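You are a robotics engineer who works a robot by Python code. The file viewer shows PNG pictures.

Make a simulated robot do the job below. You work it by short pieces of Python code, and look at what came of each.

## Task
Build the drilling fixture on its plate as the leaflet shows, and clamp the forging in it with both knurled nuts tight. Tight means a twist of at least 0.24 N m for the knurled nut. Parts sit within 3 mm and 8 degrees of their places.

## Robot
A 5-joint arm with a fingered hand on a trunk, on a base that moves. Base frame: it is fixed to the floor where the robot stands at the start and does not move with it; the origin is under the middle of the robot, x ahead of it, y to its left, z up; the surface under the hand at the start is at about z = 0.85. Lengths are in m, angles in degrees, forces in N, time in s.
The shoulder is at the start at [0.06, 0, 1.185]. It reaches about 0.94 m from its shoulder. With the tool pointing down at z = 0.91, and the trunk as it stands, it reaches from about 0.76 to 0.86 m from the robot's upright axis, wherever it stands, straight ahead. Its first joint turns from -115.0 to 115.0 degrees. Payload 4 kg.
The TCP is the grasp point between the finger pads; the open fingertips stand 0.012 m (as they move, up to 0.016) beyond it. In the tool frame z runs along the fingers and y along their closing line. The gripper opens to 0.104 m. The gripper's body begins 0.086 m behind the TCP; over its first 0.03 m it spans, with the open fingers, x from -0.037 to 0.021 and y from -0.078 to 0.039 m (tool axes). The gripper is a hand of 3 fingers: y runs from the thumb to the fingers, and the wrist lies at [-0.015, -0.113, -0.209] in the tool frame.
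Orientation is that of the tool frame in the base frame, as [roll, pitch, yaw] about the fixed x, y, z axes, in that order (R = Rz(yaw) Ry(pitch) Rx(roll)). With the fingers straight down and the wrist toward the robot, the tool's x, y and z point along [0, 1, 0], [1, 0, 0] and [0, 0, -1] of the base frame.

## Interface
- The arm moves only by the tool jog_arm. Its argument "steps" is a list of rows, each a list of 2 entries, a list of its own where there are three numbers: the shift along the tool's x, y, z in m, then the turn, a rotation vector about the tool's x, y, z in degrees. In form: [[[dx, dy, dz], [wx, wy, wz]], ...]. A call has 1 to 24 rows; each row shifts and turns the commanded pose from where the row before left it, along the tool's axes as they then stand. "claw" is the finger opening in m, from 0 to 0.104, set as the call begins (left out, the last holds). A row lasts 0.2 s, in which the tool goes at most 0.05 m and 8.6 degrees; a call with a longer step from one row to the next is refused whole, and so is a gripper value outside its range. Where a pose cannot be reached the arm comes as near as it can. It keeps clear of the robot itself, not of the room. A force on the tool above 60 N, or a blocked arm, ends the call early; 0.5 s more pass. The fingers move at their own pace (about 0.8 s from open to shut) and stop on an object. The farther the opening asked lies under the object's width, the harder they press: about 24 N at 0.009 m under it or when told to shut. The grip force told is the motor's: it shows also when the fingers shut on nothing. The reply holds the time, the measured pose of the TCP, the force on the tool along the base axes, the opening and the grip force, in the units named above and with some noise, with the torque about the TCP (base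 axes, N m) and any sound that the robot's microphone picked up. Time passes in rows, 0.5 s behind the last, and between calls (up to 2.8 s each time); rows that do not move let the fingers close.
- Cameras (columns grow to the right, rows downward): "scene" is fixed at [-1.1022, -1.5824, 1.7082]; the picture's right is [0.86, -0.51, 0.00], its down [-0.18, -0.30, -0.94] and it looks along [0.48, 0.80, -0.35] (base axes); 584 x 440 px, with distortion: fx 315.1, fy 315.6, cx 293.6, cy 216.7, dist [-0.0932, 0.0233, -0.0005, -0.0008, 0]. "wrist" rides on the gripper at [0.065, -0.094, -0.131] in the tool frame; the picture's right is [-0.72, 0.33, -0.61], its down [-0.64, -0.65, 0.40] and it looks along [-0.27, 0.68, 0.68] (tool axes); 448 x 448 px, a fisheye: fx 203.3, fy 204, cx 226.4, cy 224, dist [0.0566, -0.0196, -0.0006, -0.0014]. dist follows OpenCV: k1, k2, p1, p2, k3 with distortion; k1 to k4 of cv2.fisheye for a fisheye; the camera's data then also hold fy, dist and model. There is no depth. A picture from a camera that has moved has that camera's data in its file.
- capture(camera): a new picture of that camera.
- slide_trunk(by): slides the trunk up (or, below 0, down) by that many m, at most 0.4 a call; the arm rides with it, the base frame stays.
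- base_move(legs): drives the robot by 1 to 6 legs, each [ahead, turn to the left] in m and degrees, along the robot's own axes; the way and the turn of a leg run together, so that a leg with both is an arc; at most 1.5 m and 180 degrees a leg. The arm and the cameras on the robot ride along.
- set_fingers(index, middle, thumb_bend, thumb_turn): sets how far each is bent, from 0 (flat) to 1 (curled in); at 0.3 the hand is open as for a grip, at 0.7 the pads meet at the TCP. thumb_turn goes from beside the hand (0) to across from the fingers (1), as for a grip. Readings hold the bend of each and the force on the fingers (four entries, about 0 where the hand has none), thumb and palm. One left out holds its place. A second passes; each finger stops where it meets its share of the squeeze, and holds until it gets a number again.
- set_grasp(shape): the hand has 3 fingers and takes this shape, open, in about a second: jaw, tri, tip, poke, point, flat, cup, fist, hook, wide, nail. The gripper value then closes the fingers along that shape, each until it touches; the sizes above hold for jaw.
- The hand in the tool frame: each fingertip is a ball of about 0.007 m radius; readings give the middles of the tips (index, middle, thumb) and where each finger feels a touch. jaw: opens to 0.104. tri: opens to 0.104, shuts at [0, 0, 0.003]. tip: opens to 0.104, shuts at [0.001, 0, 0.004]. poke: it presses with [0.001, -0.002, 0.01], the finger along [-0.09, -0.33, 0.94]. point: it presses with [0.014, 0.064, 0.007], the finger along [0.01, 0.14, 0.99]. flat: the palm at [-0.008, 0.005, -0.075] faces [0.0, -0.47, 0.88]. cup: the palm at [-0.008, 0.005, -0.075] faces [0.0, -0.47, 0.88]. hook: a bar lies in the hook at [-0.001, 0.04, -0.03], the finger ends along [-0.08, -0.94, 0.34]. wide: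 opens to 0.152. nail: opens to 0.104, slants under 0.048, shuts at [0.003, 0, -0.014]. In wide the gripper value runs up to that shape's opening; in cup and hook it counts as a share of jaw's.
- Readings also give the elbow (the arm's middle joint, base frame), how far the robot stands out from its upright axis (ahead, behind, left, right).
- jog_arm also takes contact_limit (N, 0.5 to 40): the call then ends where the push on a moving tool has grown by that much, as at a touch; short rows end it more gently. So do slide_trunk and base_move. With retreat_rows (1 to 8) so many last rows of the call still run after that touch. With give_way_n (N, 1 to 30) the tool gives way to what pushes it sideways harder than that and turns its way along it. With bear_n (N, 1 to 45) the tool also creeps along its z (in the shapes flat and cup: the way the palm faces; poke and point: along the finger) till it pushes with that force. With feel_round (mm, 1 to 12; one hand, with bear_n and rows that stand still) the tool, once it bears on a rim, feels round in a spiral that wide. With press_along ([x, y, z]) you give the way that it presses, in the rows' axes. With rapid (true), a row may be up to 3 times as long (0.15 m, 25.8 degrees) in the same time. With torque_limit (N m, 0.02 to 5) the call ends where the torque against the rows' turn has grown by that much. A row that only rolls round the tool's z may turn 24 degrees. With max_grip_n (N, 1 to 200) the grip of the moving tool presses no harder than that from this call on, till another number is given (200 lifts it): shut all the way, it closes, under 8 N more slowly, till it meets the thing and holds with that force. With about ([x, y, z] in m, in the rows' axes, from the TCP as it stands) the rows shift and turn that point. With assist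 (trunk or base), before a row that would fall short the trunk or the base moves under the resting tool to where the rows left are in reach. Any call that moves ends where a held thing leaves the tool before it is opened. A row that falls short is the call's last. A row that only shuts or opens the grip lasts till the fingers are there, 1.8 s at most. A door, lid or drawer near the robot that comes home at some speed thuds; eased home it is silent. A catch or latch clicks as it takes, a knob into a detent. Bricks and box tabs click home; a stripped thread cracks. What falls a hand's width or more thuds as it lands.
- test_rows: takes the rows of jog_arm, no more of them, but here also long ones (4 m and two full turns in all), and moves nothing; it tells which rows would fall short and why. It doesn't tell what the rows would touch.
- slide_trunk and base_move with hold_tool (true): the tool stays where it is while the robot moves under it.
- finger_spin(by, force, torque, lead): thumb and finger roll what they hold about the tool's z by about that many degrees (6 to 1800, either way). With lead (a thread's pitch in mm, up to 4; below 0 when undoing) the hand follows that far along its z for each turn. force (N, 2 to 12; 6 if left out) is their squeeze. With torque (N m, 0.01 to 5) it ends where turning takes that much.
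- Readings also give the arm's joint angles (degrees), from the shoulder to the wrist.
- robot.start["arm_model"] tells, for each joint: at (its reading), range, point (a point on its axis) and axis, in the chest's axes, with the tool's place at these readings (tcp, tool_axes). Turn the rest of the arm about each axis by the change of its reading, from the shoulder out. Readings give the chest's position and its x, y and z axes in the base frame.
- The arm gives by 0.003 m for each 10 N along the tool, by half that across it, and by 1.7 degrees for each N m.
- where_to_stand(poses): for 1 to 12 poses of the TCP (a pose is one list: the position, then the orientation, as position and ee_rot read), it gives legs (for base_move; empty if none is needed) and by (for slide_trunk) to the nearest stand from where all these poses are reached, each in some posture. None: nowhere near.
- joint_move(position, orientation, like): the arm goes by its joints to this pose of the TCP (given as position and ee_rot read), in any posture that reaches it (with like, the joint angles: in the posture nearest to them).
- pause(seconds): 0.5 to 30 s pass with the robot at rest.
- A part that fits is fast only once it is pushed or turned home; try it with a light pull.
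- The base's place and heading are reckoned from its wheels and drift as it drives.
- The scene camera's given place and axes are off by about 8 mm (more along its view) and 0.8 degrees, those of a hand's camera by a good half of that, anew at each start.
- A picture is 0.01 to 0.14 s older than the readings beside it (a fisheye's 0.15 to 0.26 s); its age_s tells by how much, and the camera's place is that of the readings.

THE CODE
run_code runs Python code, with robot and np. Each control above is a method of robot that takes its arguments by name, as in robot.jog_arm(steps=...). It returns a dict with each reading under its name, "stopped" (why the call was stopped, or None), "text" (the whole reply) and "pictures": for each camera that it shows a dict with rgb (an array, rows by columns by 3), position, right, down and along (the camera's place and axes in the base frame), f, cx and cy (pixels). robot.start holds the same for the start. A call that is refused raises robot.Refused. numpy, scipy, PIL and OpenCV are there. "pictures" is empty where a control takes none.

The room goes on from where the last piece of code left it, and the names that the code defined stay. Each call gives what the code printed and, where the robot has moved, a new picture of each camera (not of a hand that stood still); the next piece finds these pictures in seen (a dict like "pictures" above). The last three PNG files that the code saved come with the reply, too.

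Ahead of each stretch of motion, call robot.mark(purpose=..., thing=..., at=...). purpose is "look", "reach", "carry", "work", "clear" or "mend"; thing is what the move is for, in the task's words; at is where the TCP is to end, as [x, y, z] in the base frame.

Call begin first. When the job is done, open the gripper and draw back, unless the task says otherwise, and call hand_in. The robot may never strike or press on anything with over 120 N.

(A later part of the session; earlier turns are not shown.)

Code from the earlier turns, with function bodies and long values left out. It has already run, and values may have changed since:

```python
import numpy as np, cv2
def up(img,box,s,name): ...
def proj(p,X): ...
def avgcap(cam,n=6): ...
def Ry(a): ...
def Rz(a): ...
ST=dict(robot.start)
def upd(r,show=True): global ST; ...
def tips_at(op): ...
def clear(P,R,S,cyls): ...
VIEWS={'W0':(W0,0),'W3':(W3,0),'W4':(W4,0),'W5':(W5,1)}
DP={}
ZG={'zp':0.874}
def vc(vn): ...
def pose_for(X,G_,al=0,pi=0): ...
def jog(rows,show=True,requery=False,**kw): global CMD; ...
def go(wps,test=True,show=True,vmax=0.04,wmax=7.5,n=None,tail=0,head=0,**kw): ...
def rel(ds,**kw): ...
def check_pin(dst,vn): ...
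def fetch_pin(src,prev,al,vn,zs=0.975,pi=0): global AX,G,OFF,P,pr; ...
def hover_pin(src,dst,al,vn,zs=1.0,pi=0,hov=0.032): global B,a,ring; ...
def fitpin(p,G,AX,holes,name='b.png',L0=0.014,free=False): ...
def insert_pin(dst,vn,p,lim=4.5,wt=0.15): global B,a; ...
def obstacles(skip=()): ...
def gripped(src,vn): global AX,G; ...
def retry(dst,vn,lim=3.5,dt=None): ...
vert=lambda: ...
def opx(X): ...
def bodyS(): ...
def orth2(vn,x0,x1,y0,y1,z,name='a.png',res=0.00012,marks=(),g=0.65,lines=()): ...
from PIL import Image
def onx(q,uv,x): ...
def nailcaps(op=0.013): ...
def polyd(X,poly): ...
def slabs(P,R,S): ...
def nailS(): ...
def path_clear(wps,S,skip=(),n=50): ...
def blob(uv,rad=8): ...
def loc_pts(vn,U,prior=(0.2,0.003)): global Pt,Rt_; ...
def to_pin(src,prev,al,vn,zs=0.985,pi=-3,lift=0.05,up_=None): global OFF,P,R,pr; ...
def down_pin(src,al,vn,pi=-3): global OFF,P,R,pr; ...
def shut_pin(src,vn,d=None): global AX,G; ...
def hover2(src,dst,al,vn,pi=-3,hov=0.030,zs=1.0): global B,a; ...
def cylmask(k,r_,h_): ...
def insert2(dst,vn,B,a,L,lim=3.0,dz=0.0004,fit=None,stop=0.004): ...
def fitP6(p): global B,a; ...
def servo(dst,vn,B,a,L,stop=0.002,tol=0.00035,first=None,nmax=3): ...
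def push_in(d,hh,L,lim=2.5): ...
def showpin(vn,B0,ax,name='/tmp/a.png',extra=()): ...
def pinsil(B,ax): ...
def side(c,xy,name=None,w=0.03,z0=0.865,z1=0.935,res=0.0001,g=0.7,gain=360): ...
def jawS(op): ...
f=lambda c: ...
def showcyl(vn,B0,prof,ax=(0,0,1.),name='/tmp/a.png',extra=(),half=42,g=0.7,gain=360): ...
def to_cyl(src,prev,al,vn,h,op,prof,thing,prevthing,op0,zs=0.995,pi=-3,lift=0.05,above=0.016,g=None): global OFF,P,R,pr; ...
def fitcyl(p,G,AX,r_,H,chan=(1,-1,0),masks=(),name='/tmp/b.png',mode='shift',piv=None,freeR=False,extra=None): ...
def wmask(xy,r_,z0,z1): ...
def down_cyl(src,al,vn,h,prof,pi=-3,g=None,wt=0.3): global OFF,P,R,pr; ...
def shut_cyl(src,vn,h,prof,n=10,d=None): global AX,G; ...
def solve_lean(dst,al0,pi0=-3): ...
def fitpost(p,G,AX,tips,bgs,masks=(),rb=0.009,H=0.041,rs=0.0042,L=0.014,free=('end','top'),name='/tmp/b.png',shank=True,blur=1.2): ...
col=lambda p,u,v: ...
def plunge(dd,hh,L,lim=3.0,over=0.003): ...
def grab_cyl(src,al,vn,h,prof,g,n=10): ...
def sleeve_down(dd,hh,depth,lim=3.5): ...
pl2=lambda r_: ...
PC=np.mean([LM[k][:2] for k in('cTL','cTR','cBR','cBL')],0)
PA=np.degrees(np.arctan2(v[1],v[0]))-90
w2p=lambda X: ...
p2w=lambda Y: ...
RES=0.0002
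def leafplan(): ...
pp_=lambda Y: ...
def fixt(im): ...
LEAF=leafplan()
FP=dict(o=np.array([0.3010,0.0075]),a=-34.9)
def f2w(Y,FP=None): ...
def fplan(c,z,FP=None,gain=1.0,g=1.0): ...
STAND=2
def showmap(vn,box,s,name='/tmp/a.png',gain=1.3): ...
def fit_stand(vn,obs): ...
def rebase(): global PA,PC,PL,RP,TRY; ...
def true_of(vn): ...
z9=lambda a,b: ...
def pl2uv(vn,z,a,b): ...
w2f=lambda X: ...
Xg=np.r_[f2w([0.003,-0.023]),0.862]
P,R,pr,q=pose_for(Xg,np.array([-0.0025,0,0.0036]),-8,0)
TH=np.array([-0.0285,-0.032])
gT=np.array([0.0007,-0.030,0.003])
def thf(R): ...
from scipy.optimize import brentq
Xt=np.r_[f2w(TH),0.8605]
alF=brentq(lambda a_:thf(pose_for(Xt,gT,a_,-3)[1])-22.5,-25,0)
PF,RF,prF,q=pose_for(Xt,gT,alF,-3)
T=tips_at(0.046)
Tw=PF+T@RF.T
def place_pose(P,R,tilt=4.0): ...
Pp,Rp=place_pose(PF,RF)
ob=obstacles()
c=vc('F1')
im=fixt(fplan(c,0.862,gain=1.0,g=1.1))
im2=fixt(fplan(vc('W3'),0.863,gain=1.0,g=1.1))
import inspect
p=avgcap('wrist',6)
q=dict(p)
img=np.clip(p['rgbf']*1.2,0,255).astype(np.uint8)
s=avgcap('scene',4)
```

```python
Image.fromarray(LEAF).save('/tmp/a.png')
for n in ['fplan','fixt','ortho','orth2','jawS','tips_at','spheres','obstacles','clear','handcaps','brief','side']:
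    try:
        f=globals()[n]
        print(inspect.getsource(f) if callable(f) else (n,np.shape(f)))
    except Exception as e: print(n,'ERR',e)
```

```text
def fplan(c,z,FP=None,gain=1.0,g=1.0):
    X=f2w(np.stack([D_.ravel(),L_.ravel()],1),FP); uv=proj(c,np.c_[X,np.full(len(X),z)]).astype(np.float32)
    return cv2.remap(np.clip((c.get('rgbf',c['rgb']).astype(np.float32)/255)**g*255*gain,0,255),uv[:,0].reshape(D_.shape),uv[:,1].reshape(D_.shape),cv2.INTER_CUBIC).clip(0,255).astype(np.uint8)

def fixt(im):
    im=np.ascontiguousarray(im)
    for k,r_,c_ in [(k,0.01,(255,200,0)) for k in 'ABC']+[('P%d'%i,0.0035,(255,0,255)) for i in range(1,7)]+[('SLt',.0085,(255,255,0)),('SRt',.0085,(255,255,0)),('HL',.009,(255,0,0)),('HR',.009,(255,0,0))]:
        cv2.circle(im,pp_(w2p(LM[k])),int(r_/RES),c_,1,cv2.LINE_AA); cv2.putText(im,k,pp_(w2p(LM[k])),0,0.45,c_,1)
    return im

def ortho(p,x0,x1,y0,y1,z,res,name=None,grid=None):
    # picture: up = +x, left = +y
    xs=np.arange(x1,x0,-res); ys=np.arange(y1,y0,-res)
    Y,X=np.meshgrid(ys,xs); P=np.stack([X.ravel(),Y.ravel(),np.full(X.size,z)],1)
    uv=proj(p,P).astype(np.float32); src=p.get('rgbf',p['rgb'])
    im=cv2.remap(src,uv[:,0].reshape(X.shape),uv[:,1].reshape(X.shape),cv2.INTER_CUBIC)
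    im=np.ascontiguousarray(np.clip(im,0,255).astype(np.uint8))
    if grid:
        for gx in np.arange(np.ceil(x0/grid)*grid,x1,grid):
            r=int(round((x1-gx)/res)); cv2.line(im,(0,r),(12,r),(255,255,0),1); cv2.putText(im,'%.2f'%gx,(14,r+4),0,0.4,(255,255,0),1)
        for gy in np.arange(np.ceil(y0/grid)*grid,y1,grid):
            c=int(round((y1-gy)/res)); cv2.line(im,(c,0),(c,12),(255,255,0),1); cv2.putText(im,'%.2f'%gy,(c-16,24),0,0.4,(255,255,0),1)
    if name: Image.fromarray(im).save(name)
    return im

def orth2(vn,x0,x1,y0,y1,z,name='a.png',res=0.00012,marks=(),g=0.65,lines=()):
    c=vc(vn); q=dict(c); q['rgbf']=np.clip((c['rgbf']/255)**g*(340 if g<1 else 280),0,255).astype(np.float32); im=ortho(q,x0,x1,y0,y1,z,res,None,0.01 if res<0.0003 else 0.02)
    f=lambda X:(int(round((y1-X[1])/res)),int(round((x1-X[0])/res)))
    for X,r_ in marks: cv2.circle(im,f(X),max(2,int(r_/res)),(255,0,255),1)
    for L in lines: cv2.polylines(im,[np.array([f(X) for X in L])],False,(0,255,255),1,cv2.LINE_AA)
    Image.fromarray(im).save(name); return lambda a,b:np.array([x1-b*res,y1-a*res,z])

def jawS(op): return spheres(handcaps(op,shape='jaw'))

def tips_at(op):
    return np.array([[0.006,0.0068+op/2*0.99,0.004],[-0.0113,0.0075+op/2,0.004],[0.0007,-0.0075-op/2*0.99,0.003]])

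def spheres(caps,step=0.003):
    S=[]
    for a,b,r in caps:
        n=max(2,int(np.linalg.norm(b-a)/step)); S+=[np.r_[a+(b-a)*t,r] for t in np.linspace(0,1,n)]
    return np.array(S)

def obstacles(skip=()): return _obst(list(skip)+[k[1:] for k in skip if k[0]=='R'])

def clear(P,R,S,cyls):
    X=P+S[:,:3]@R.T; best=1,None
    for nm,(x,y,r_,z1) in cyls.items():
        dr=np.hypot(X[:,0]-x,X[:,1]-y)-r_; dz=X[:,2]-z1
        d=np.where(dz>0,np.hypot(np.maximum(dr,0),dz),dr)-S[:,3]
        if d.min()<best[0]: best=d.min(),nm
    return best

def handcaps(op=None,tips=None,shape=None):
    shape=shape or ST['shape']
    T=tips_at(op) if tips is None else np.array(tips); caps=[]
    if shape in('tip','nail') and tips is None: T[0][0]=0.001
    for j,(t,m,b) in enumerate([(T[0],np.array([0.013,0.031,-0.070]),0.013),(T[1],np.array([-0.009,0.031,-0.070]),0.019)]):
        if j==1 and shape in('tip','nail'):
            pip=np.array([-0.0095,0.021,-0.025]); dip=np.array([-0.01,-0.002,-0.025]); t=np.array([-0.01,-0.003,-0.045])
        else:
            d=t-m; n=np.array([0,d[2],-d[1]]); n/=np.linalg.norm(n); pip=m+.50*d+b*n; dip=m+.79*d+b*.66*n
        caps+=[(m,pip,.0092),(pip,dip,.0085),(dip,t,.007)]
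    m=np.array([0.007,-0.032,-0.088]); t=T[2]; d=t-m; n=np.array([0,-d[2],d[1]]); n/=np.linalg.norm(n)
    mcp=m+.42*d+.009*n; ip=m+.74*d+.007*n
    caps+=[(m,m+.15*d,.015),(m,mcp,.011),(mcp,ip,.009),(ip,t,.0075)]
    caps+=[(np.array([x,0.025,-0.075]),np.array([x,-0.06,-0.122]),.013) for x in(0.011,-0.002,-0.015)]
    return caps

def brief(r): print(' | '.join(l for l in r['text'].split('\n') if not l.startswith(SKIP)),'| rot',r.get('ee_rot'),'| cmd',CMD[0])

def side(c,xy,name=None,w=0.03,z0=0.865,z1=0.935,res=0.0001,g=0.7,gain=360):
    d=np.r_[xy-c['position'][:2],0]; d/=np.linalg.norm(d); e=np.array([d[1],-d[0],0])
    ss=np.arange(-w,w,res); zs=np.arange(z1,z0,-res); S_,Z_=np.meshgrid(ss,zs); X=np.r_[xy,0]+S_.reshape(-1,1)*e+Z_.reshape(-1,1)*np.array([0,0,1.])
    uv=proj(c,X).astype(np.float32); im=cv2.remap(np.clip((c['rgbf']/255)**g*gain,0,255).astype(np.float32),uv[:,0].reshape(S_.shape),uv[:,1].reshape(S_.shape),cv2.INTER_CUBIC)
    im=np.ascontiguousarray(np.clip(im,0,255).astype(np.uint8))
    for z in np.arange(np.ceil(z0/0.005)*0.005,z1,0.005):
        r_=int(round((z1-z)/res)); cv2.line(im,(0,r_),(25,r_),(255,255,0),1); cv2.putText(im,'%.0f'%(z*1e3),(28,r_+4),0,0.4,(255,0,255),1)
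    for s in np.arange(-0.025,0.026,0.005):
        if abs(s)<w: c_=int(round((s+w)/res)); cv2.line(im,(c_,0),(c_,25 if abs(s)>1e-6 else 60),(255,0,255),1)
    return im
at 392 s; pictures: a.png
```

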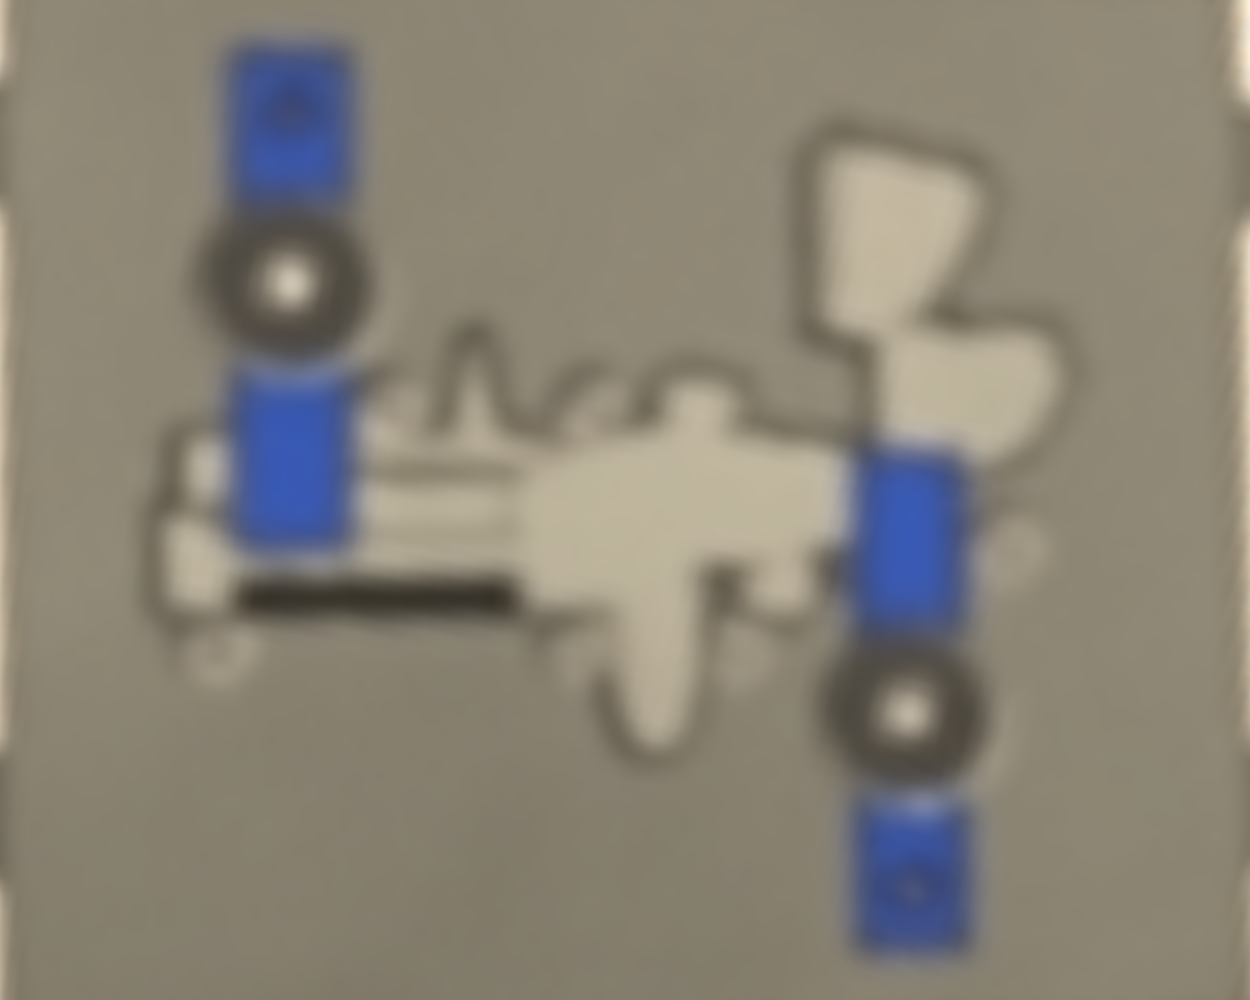

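```python
c=vc('F1'); print(DP['F1'])
im=fplan(c,0.866,gain=1.0); im=fixt(im)
for op,col in((0.062,(0,255,0)),(0.045,(255,0,0))):
    T=PF+tips_at(op)@RF.T
    print(op,(w2f(T)*1e3).round(1),T[:,2].round(4))
    for t in T: cv2.circle(im,pp_(w2f(t)),int(0.007/RES),col,1,cv2.LINE_AA)
Image.fromarray(im).save('/tmp/a.png')
im=fplan(vc('F0'),0.866,gain=1.0); im=fixt(im)
for op,col in((0.062,(0,255,0)),(0.045,(255,0,0))):
    T=PF+tips_at(op)@RF.T
    for t in T: cv2.circle(im,pp_(w2f(t)),int(0.007/RES),col,1,cv2.LINE_AA)
Image.fromarray(im).save('/tmp/b.png')
print(RES, im.shape)
```

```text
[0. 0. 0. 0. 0. 0.]
0.062 [[ 32.   -1.6]
 [ 39.2 -16.9]
 [-36.1 -35.1]] [0.8619 0.8656 0.8601]
0.045 [[ 24.2  -4.8]
 [ 31.4 -20.1]
 [-28.3 -31.9]] [0.8615 0.8652 0.8605]
0.0002 (1000, 1250, 3)
at 392 s; pictures: a.png, b.png
```

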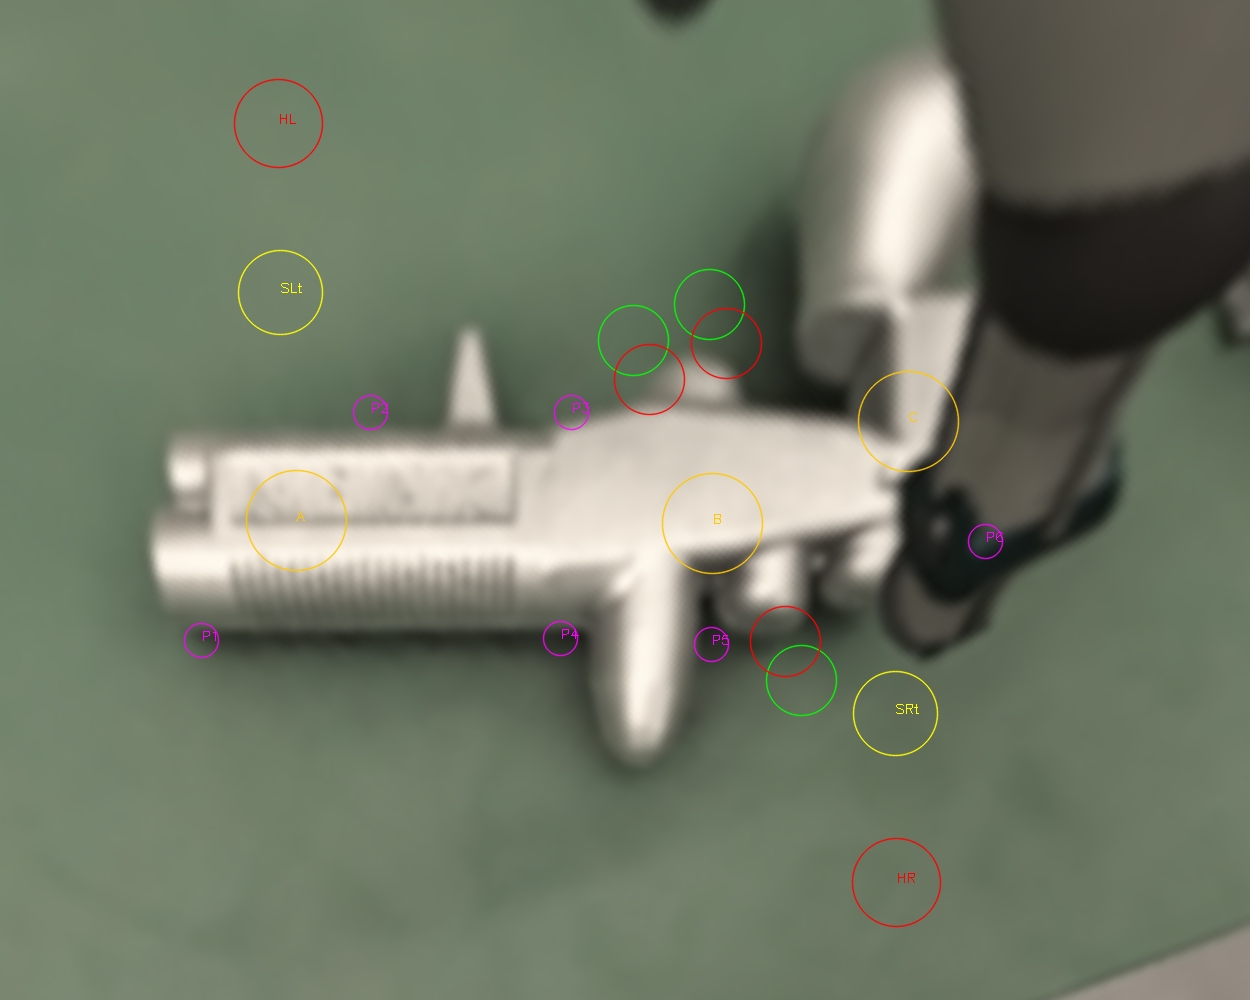

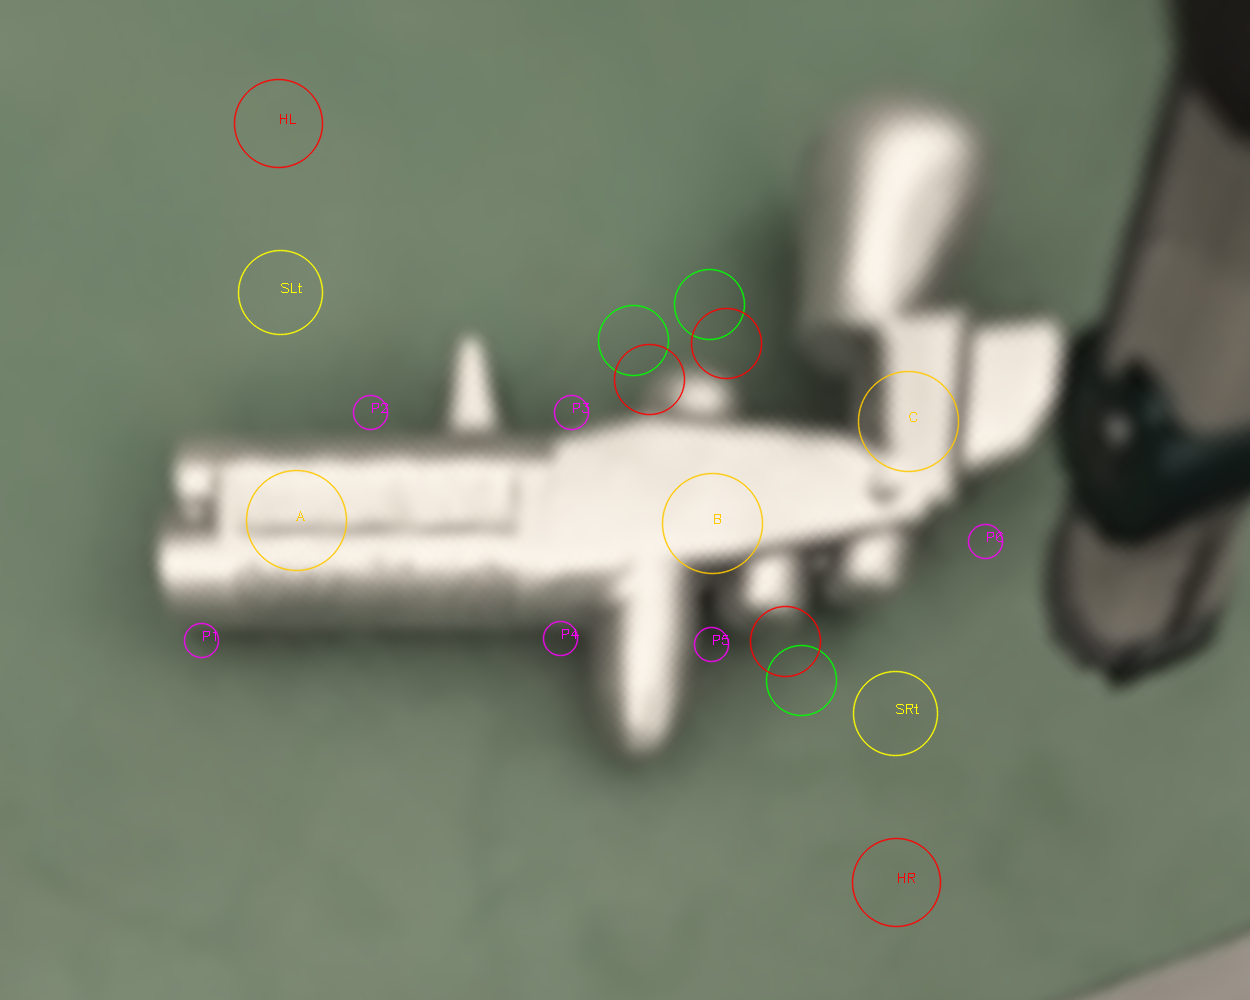

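```python
robot.mark(purpose='reach',thing='forging',at=PF.tolist())
r=go([np.r_[PF+[0,0,0.030],prF],np.r_[PF+[0,0,0.008],prF]],claw=0.062,vmax=0.018,contact_limit=None) if False else go([np.r_[PF+[0,0,0.030],prF],np.r_[PF+[0,0,0.008],prF]],claw=0.062,vmax=0.02)
if not r['stopped']: r=rel([[0,0,-0.0025]]*3,contact_limit=3)
p=avgcap('wrist',6); VIEWS['F2']=(p,STAND); DP['F2']=np.zeros(6); c=vc('F2'); Pt,Rt_=true_of('F2'); print(Pt,ST['fingertips'])
im=fplan(c,0.864); T=Pt+np.array(ST['fingertips'])@Rt_.T; print((w2f(T)*1e3).round(1),T[:,2].round(4))
for t in T: cv2.circle(im,pp_(w2f(t)),int(0.007/RES),(0,255,0),1,cv2.LINE_AA)
Image.fromarray(fixt(im)).save('/tmp/a.png'); up(p['rgb'],(120,140,340,360),4.5,'/tmp/b.png')
```

```text
clock: 393.2 | position: [0.2945, -0.0087, 0.8731] | ft_force: [-0.1, 0.0, 0.4] | torque: [0.02, -0.01, 0.0] | grip_width: 0.0621 | finger_force: 0.1 | bend: [0.46, 0.46, 0.46, 0.99] | finger forces: [0.0, 0.0, 0.1, 0.1, 0.0, 0.1] | fingertips: [[0.0058, 0.0384, 0.0041], [-0.0111, 0.0383, 0.0037], [-0.0002, -0.0384, 0.0023]] | rot [176.9, 12.2, 77.1] | cmd [ 0.2953 -0.0086  0.8731]
clock: 394.1 | position: [0.2945, -0.0096, 0.8661] | ft_force: [0.3, 0.9, -0.1] | torque: [0.02, -0.03, -0.01] | grip_width: 0.0624 | finger_force: 0.1 | bend: [0.46, 0.46, 0.46, 0.99] | finger forces: [0.1, 0.0, 0.0, 0.0, 0.0, 0.0] | fingertips: [[0.0058, 0.0384, 0.0041], [-0.0111, 0.0383, 0.0037], [-0.0002, -0.0396, 0.0031]] | rot [176.9, 12.1, 77.0] | cmd [ 0.2953 -0.0086  0.8656]
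[ 0.2954 -0.0088  0.8669] [[0.0058, 0.0384, 0.0041], [-0.0111, 0.0383, 0.0037], [-0.0002, -0.0396, 0.0031]]
[[ 33.5  -0.4]
 [ 39.6 -15.7]
 [-36.3 -35.8]] [0.8636 0.8676 0.8619]
at 394 s; pictures: scene, wrist, a.png, b.png
```

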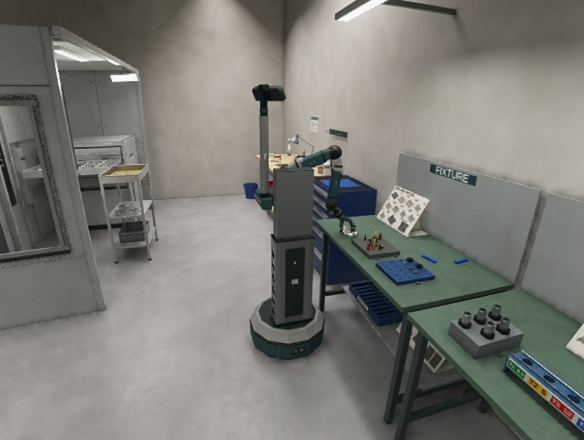

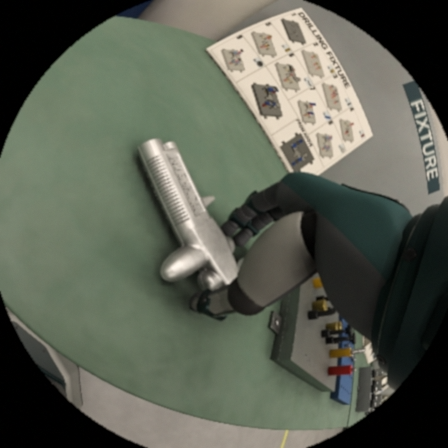

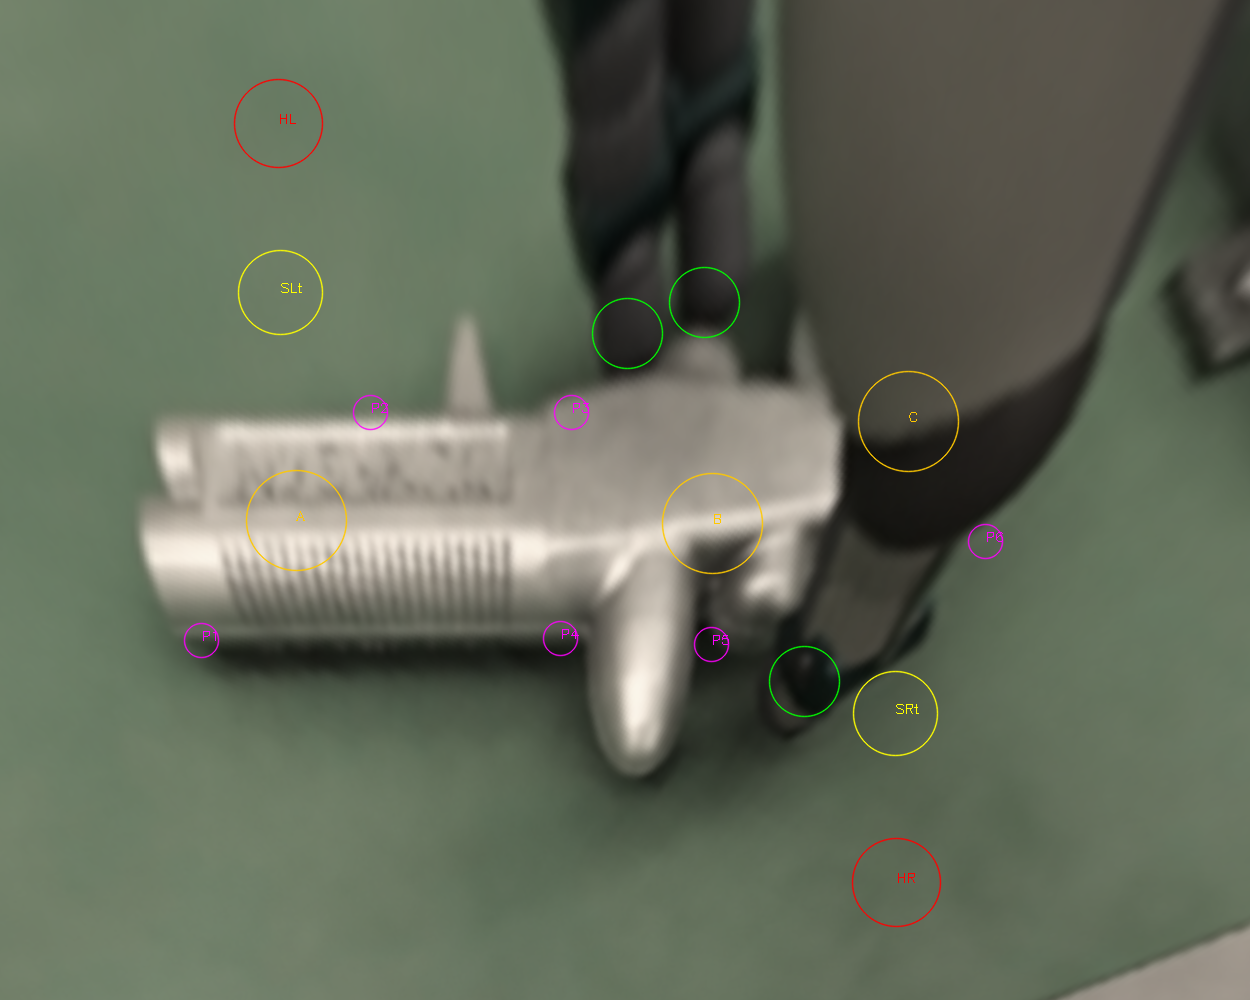

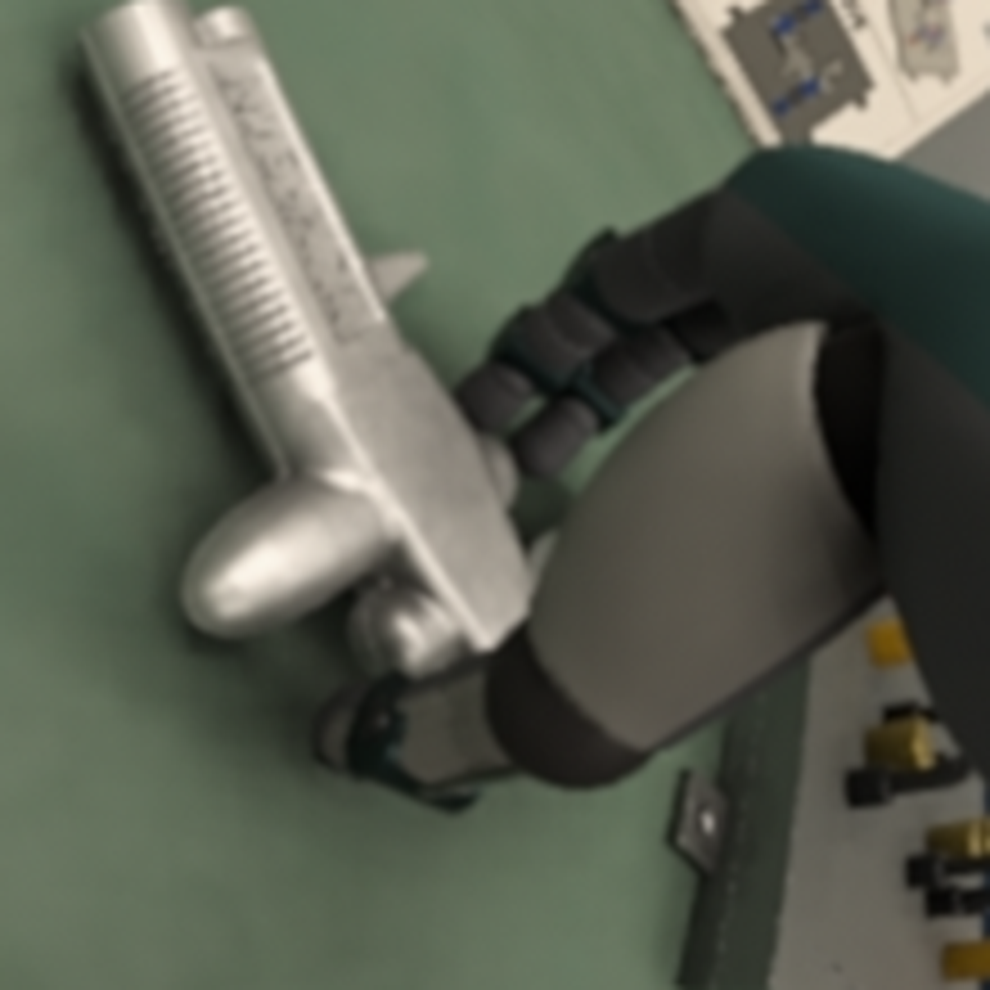

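```python
Z=[[0,0,0],[0,0,0]]
r=rel([[0,0,-0.0015]],contact_limit=2)
r=jog([Z]*4,claw=0.0,max_grip_n=24)
print(ST.get('touch'), ST.get('mean force'))
p=avgcap('wrist',6); VIEWS['F3']=(p,STAND); DP['F3']=np.zeros(6); c=vc('F3'); Pt,Rt_=true_of('F3')
im=fplan(c,0.864); T=Pt+np.array(ST['fingertips'])@Rt_.T; print((w2f(T)*1e3).round(1),T[:,2].round(4))
for t in T: cv2.circle(im,pp_(w2f(t)),int(0.007/RES),(0,255,0),1,cv2.LINE_AA)
Image.fromarray(fixt(im)).save('/tmp/a.png'); up(p['rgb'],(120,140,340,360),4.5,'/tmp/b.png'); print(r['text'])
```

```text
clock: 395.2 | position: [0.2954, -0.009, 0.8641] | ft_force: [0.3, 1.1, -0.5] | torque: [0.01, 0.01, 0.02] | grip_width: 0.0624 | finger_force: 0.1 | bend: [0.46, 0.46, 0.46, 0.99] | finger forces: [0.0, 0.0, 0.1, 0.0, 0.5, 0.0] | fingertips: [[0.0058, 0.0384, 0.0041], [-0.0111, 0.0383, 0.0037], [-0.0002, -0.0396, 0.0031]] | touch: [-, -, [0.0042, -0.0431, 0.0116]] | stopped in row 1: the force on the tool changed by as much as was asked; the commanded pose now lies on the row's line, as far along as the tool got | rot [176.9, 12.1, 77.0] | cmd [ 0.2946 -0.0083  0.8642]
clock: 397.1 | position: [0.2949, -0.0078, 0.8636] | ft_force: [0.1, 1.0, 0.6] | mean force: [0.22, 0.14, 0.2] | torque: [0.03, 0.13, 0.0] | grip_width: 0.036 | finger_force: 16.6 | bend: [0.56, 0.58, 0.55, 1.0] | finger forces: [13.1, 13.3, 0.0, 0.0, 22.6, 0.0] | fingertips: [[0.0074, 0.0254, 0.0032], [-0.0119, 0.0222, 0.0039], [0.0017, -0.0294, 0.0026]] | touch: [[0.0043, 0.0238, 0.0021], [-0.0099, 0.0184, 0.0037], [0.001, -0.0271, 0.0033]] | rot [177.1, 12.2, 77.0] | cmd [ 0.2946 -0.0083  0.8642]
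[[0.0043, 0.0238, 0.0021], [-0.0099, 0.0184, 0.0037], [0.001, -0.0271, 0.0033]] [0.22, 0.14, 0.2]
[[ 20.7  -4.1]
 [ 24.9 -22.9]
 [-27.8 -30.3]] [0.8611 0.8644 0.8603]
clock: 397.1
position: [0.2949, -0.0078, 0.8636]
ee_rot: [177.1, 12.2, 77.0]
ft_force: [0.1, 1.0, 0.6]
mean force: [0.22, 0.14, 0.2]
torque: [0.03, 0.13, 0.0]
grip_width: 0.036
finger_force: 16.6
shape: jaw
bend: [0.56, 0.58, 0.55, 1.0]
finger forces: [13.1, 13.3, 0.0, 0.0, 22.6, 0.0]
fingertips: [[0.0074, 0.0254, 0.0032], [-0.0119, 0.0222, 0.0039], [0.0017, -0.0294, 0.0026]]
touch: [[0.0043, 0.0238, 0.0021], [-0.0099, 0.0184, 0.0037], [0.001, -0.0271, 0.0033]]
joint angles: [105.1, 59.9, 0.0, 126.7, 0.0, -48.1, -18.5]
elbow: [0.1847, 0.0443, 1.4222]
joints allow a turn about the tool's z of: [0.0, 0.0]
trunk travel left (down, up): [-0.798, 0.192]
robot x, y, heading: [-0.1068, 0.1302, 78.1]
stands out: [0.286, 0.286, 0.326, 0.48]
chest position: [-0.1064, 0.1281, 1.2853]
chest axes: [[0.2066, 0.9784, 0.0], [-0.9784, 0.2066, 0.0002], [0.0002, 0.0, 1.0]]
at 397 s; pictures: scene, wrist, a.png, b.png
```

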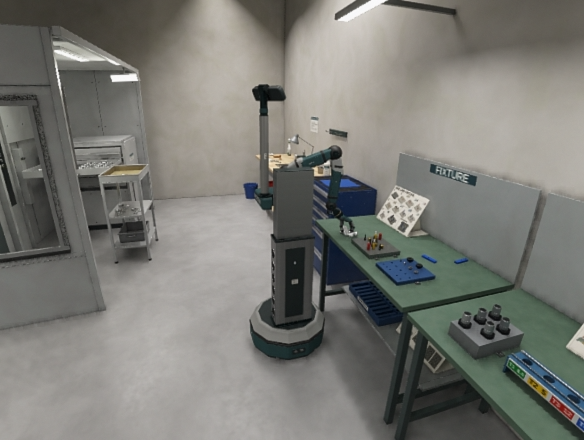

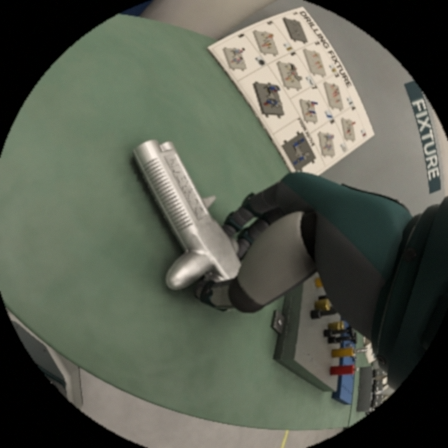

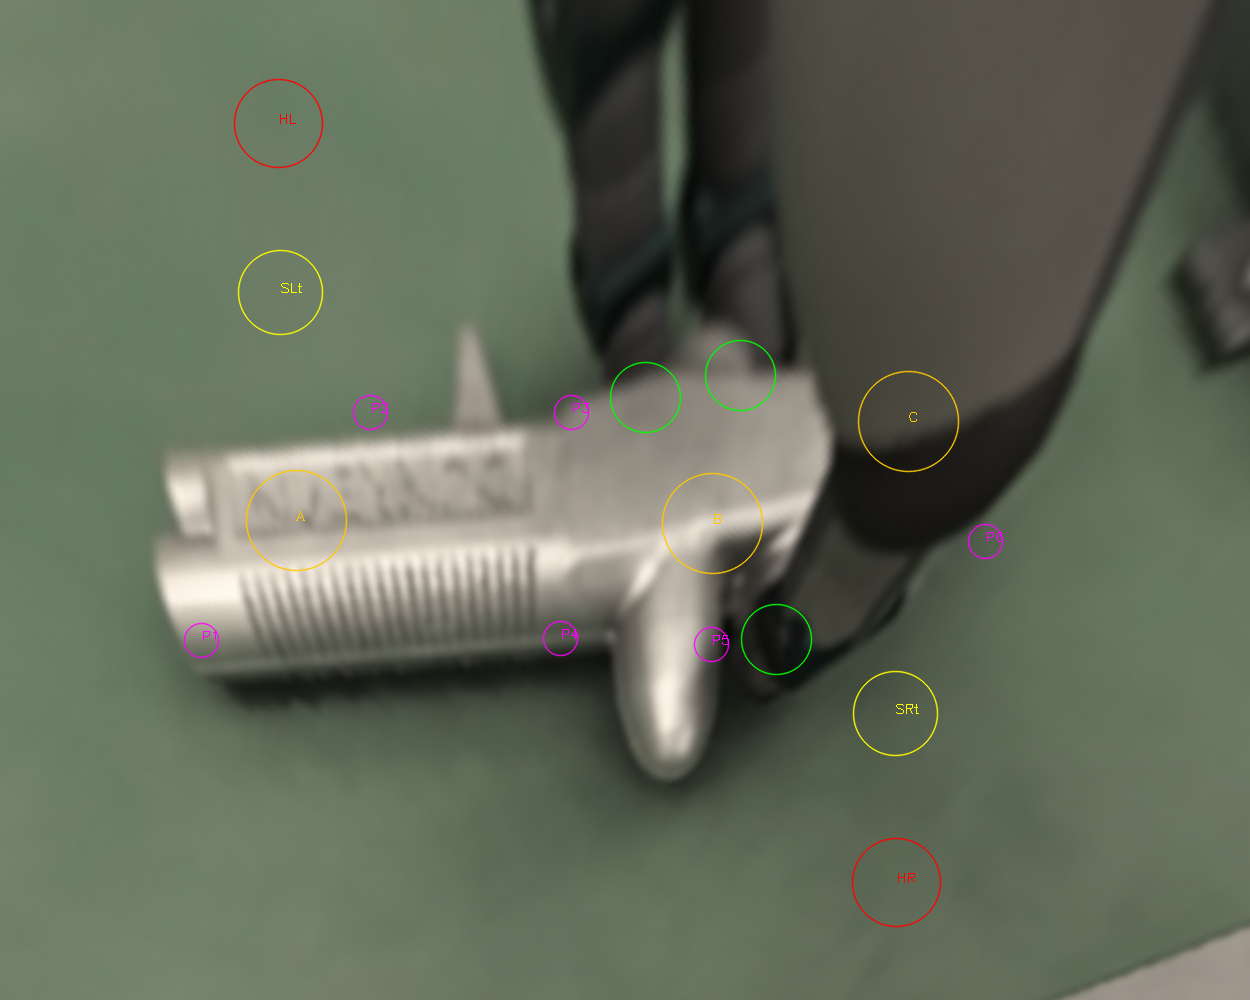

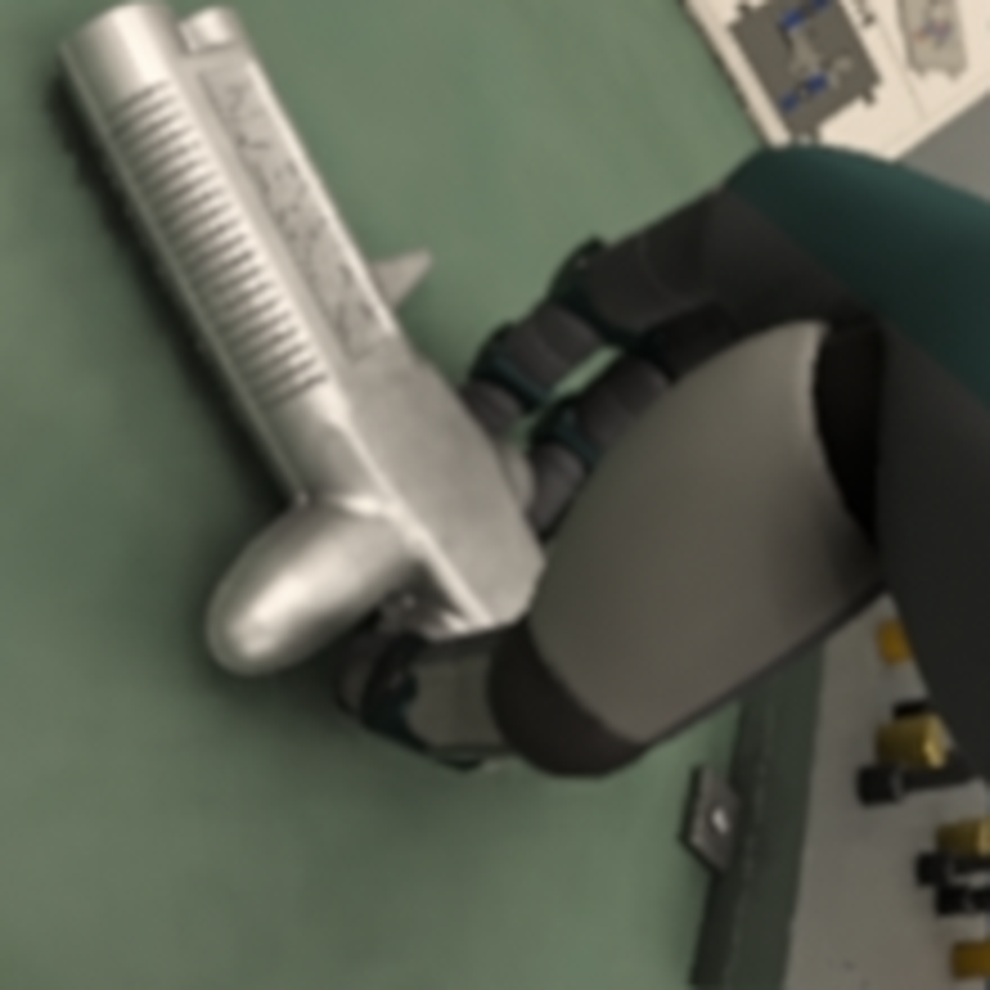

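```python
ims=[]
for vn in('F0','F1','F2'):
    im=fplan(vc(vn),0.872,gain=1.0); ims.append(im[250:850,100:1100])
Image.fromarray(np.vstack(ims)).save('/tmp/a.png')
for vn in('F0','F1','F2','F3'): print(vn,vc(vn)['position'],w2f(vc(vn)['position']))
up(VIEWS['F2'][0]['rgb'],(130,130,260,330),6,'/tmp/b.png'); up(VIEWS['F3'][0]['rgb'],(130,130,260,330),6,'/tmp/c.png')
```

```text
F0 [0.2233 0.1035 1.1462] [-0.1237  0.031 ]
F1 [0.2303 0.0923 1.0438] [-0.1115  0.0258]
F2 [0.2167 0.0973 0.9773] [-0.1255  0.0221]
F3 [0.2169 0.0972 0.9753] [-0.1253  0.0222]
at 397 s; pictures: a.png, b.png, c.png
```

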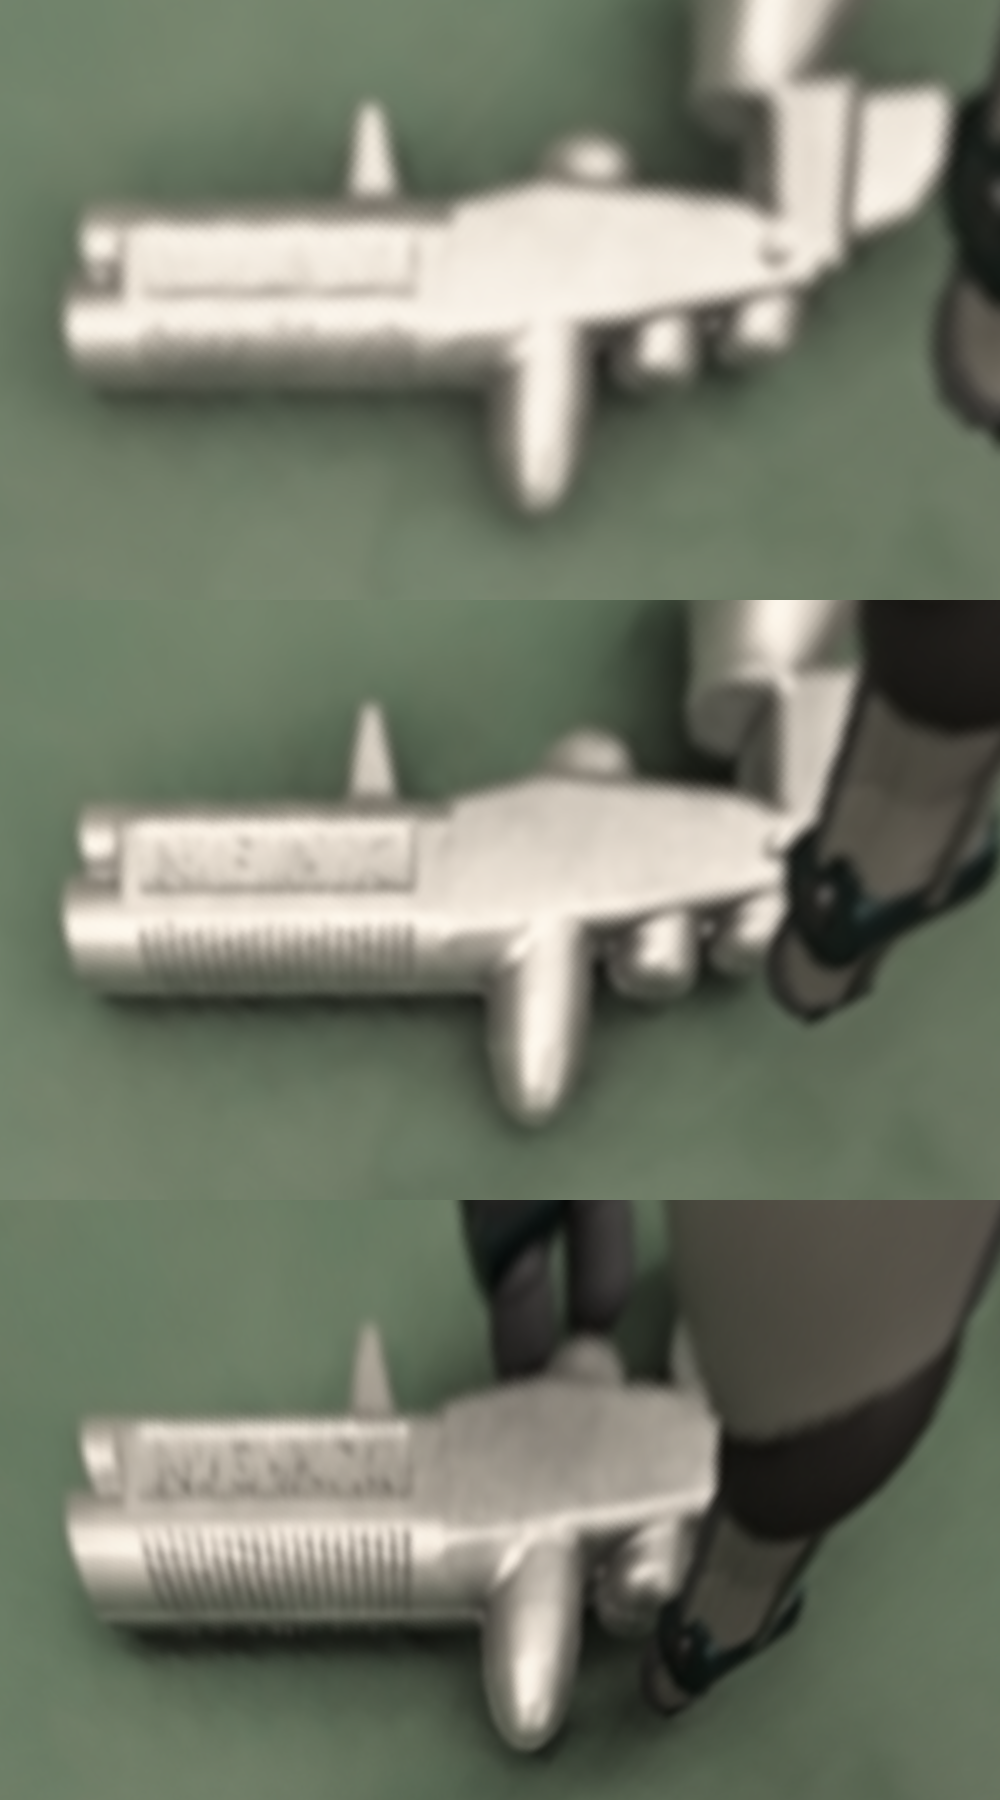

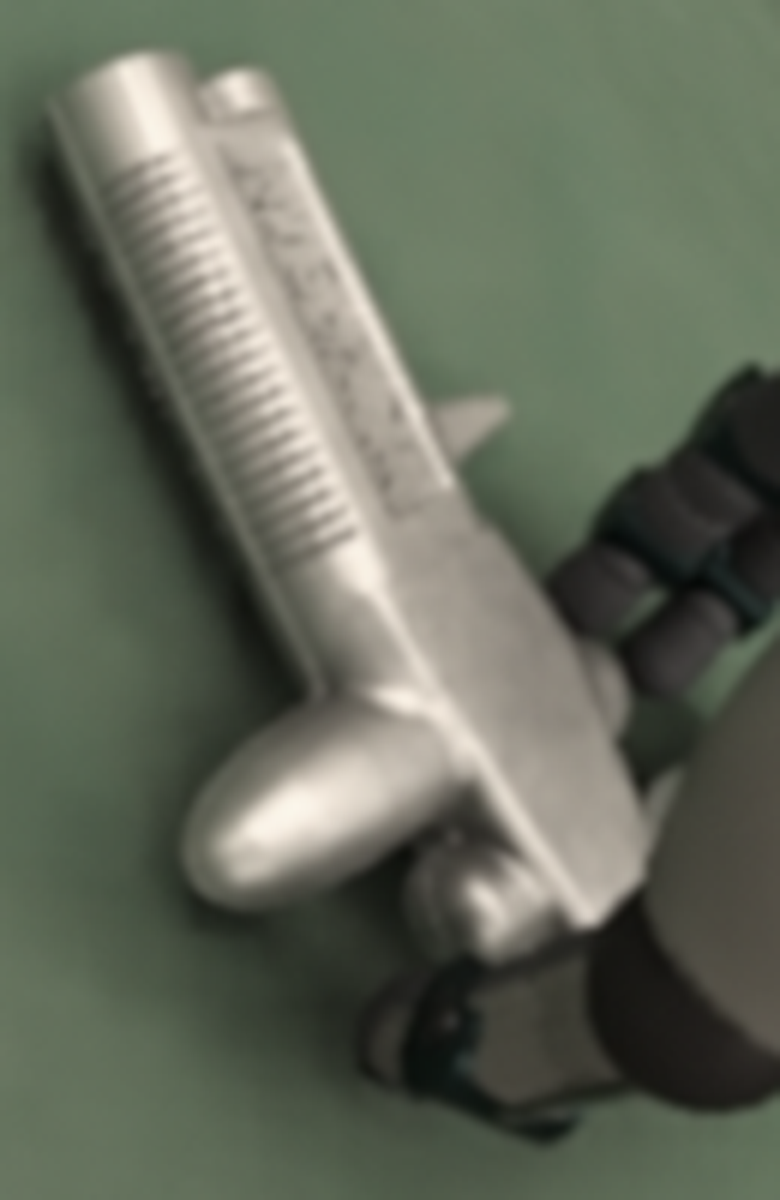

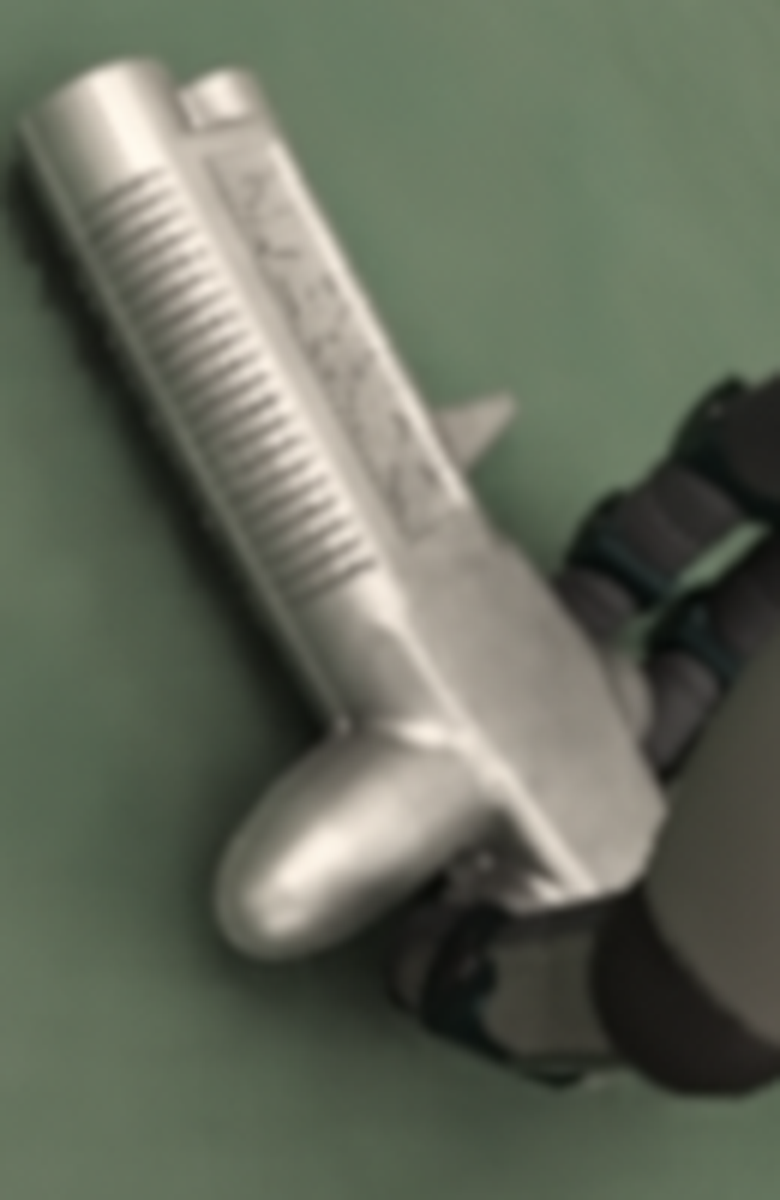

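```python
from scipy import ndimage as ndi
TILT=5.5
def F_bench():  # forging's own frame (mid-plane z=0) -> map, as it lay
    R=Rz(FP0['a'])@Ry(-TILT); return np.r_[FP0['o'],0.8622],R
FP0=dict(FP)
def fsurf():
    P=[]
    body=np.array([[-13,14],[13,14],[18,-4],[14,-40],[5,-50],[-2,-48],[-8,-15]])
    from matplotlib.path import Path
    return body
body=np.array([[-13,14],[12.5,14],[17.5,-4],[14,-40],[5,-50],[-2,-48],[-8,-15]],np.float32)
pts=[]
for d in np.arange(-25,20,.3):
    for l in np.arange(-50,97,.3):
        if cv2.pointPolygonTest(body,(float(d),float(l)),False)>=0: pts.append((d,l,10.3))
        elif -5<d<11.5 and 14<=l<82: pts.append((d,l,9.5))
for a in np.radians(np.arange(0,360,2)):
    for l in np.arange(3,93,.3): pts.append((-12.5+10.5*np.cos(a),l,10.5*np.sin(a)))
    for l in np.arange(82,90,.3): pts.append((6+6*np.cos(a),l,6*np.sin(a)))
    for d in np.arange(-52,-10,.3):
        r_=9.3*np.sqrt(max(0,1-((d+20)/32.)**2)); pts.append((d,-3.5+r_*np.cos(a),r_*np.sin(a)))
    for d in np.arange(12,35,.3): r_=5*(35.5-d)/23; pts.append((d,30.5+r_*np.cos(a),.3*r_*np.sin(a)))
FS=np.array(pts)*1e-3
o_,R_=F_bench()
for vn,nm in(('F2','a'),('F1','b')):
    c=vc(vn); uv=proj(c,o_+FS@R_.T); s=6; box=(130,130,260,330) if vn=='F2' else (95,165,225,325)
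    m=np.zeros(((box[3]-box[1])*s,(box[2]-box[0])*s),np.uint8); q_=((uv+.5-box[:2])*s-.5).round().astype(int); ok=(q_[:,0]>=0)&(q_[:,0]<m.shape[1])&(q_[:,1]>=0)&(q_[:,1]<m.shape[0]); m[q_[ok,1],q_[ok,0]]=1
    m=cv2.morphologyEx(m,cv2.MORPH_CLOSE,np.ones((5,5),np.uint8)); im=np.array(Image.fromarray(c['rgb']).crop(box).resize(m.shape[::-1],Image.BICUBIC))
    cv2.drawContours(im,cv2.findContours(m,cv2.RETR_EXTERNAL,cv2.CHAIN_APPROX_NONE)[0],-1,(255,0,0),1); Image.fromarray(im).save('/tmp/%s.png'%nm)
```

```text
at 397 s; pictures: a.png, b.png
```

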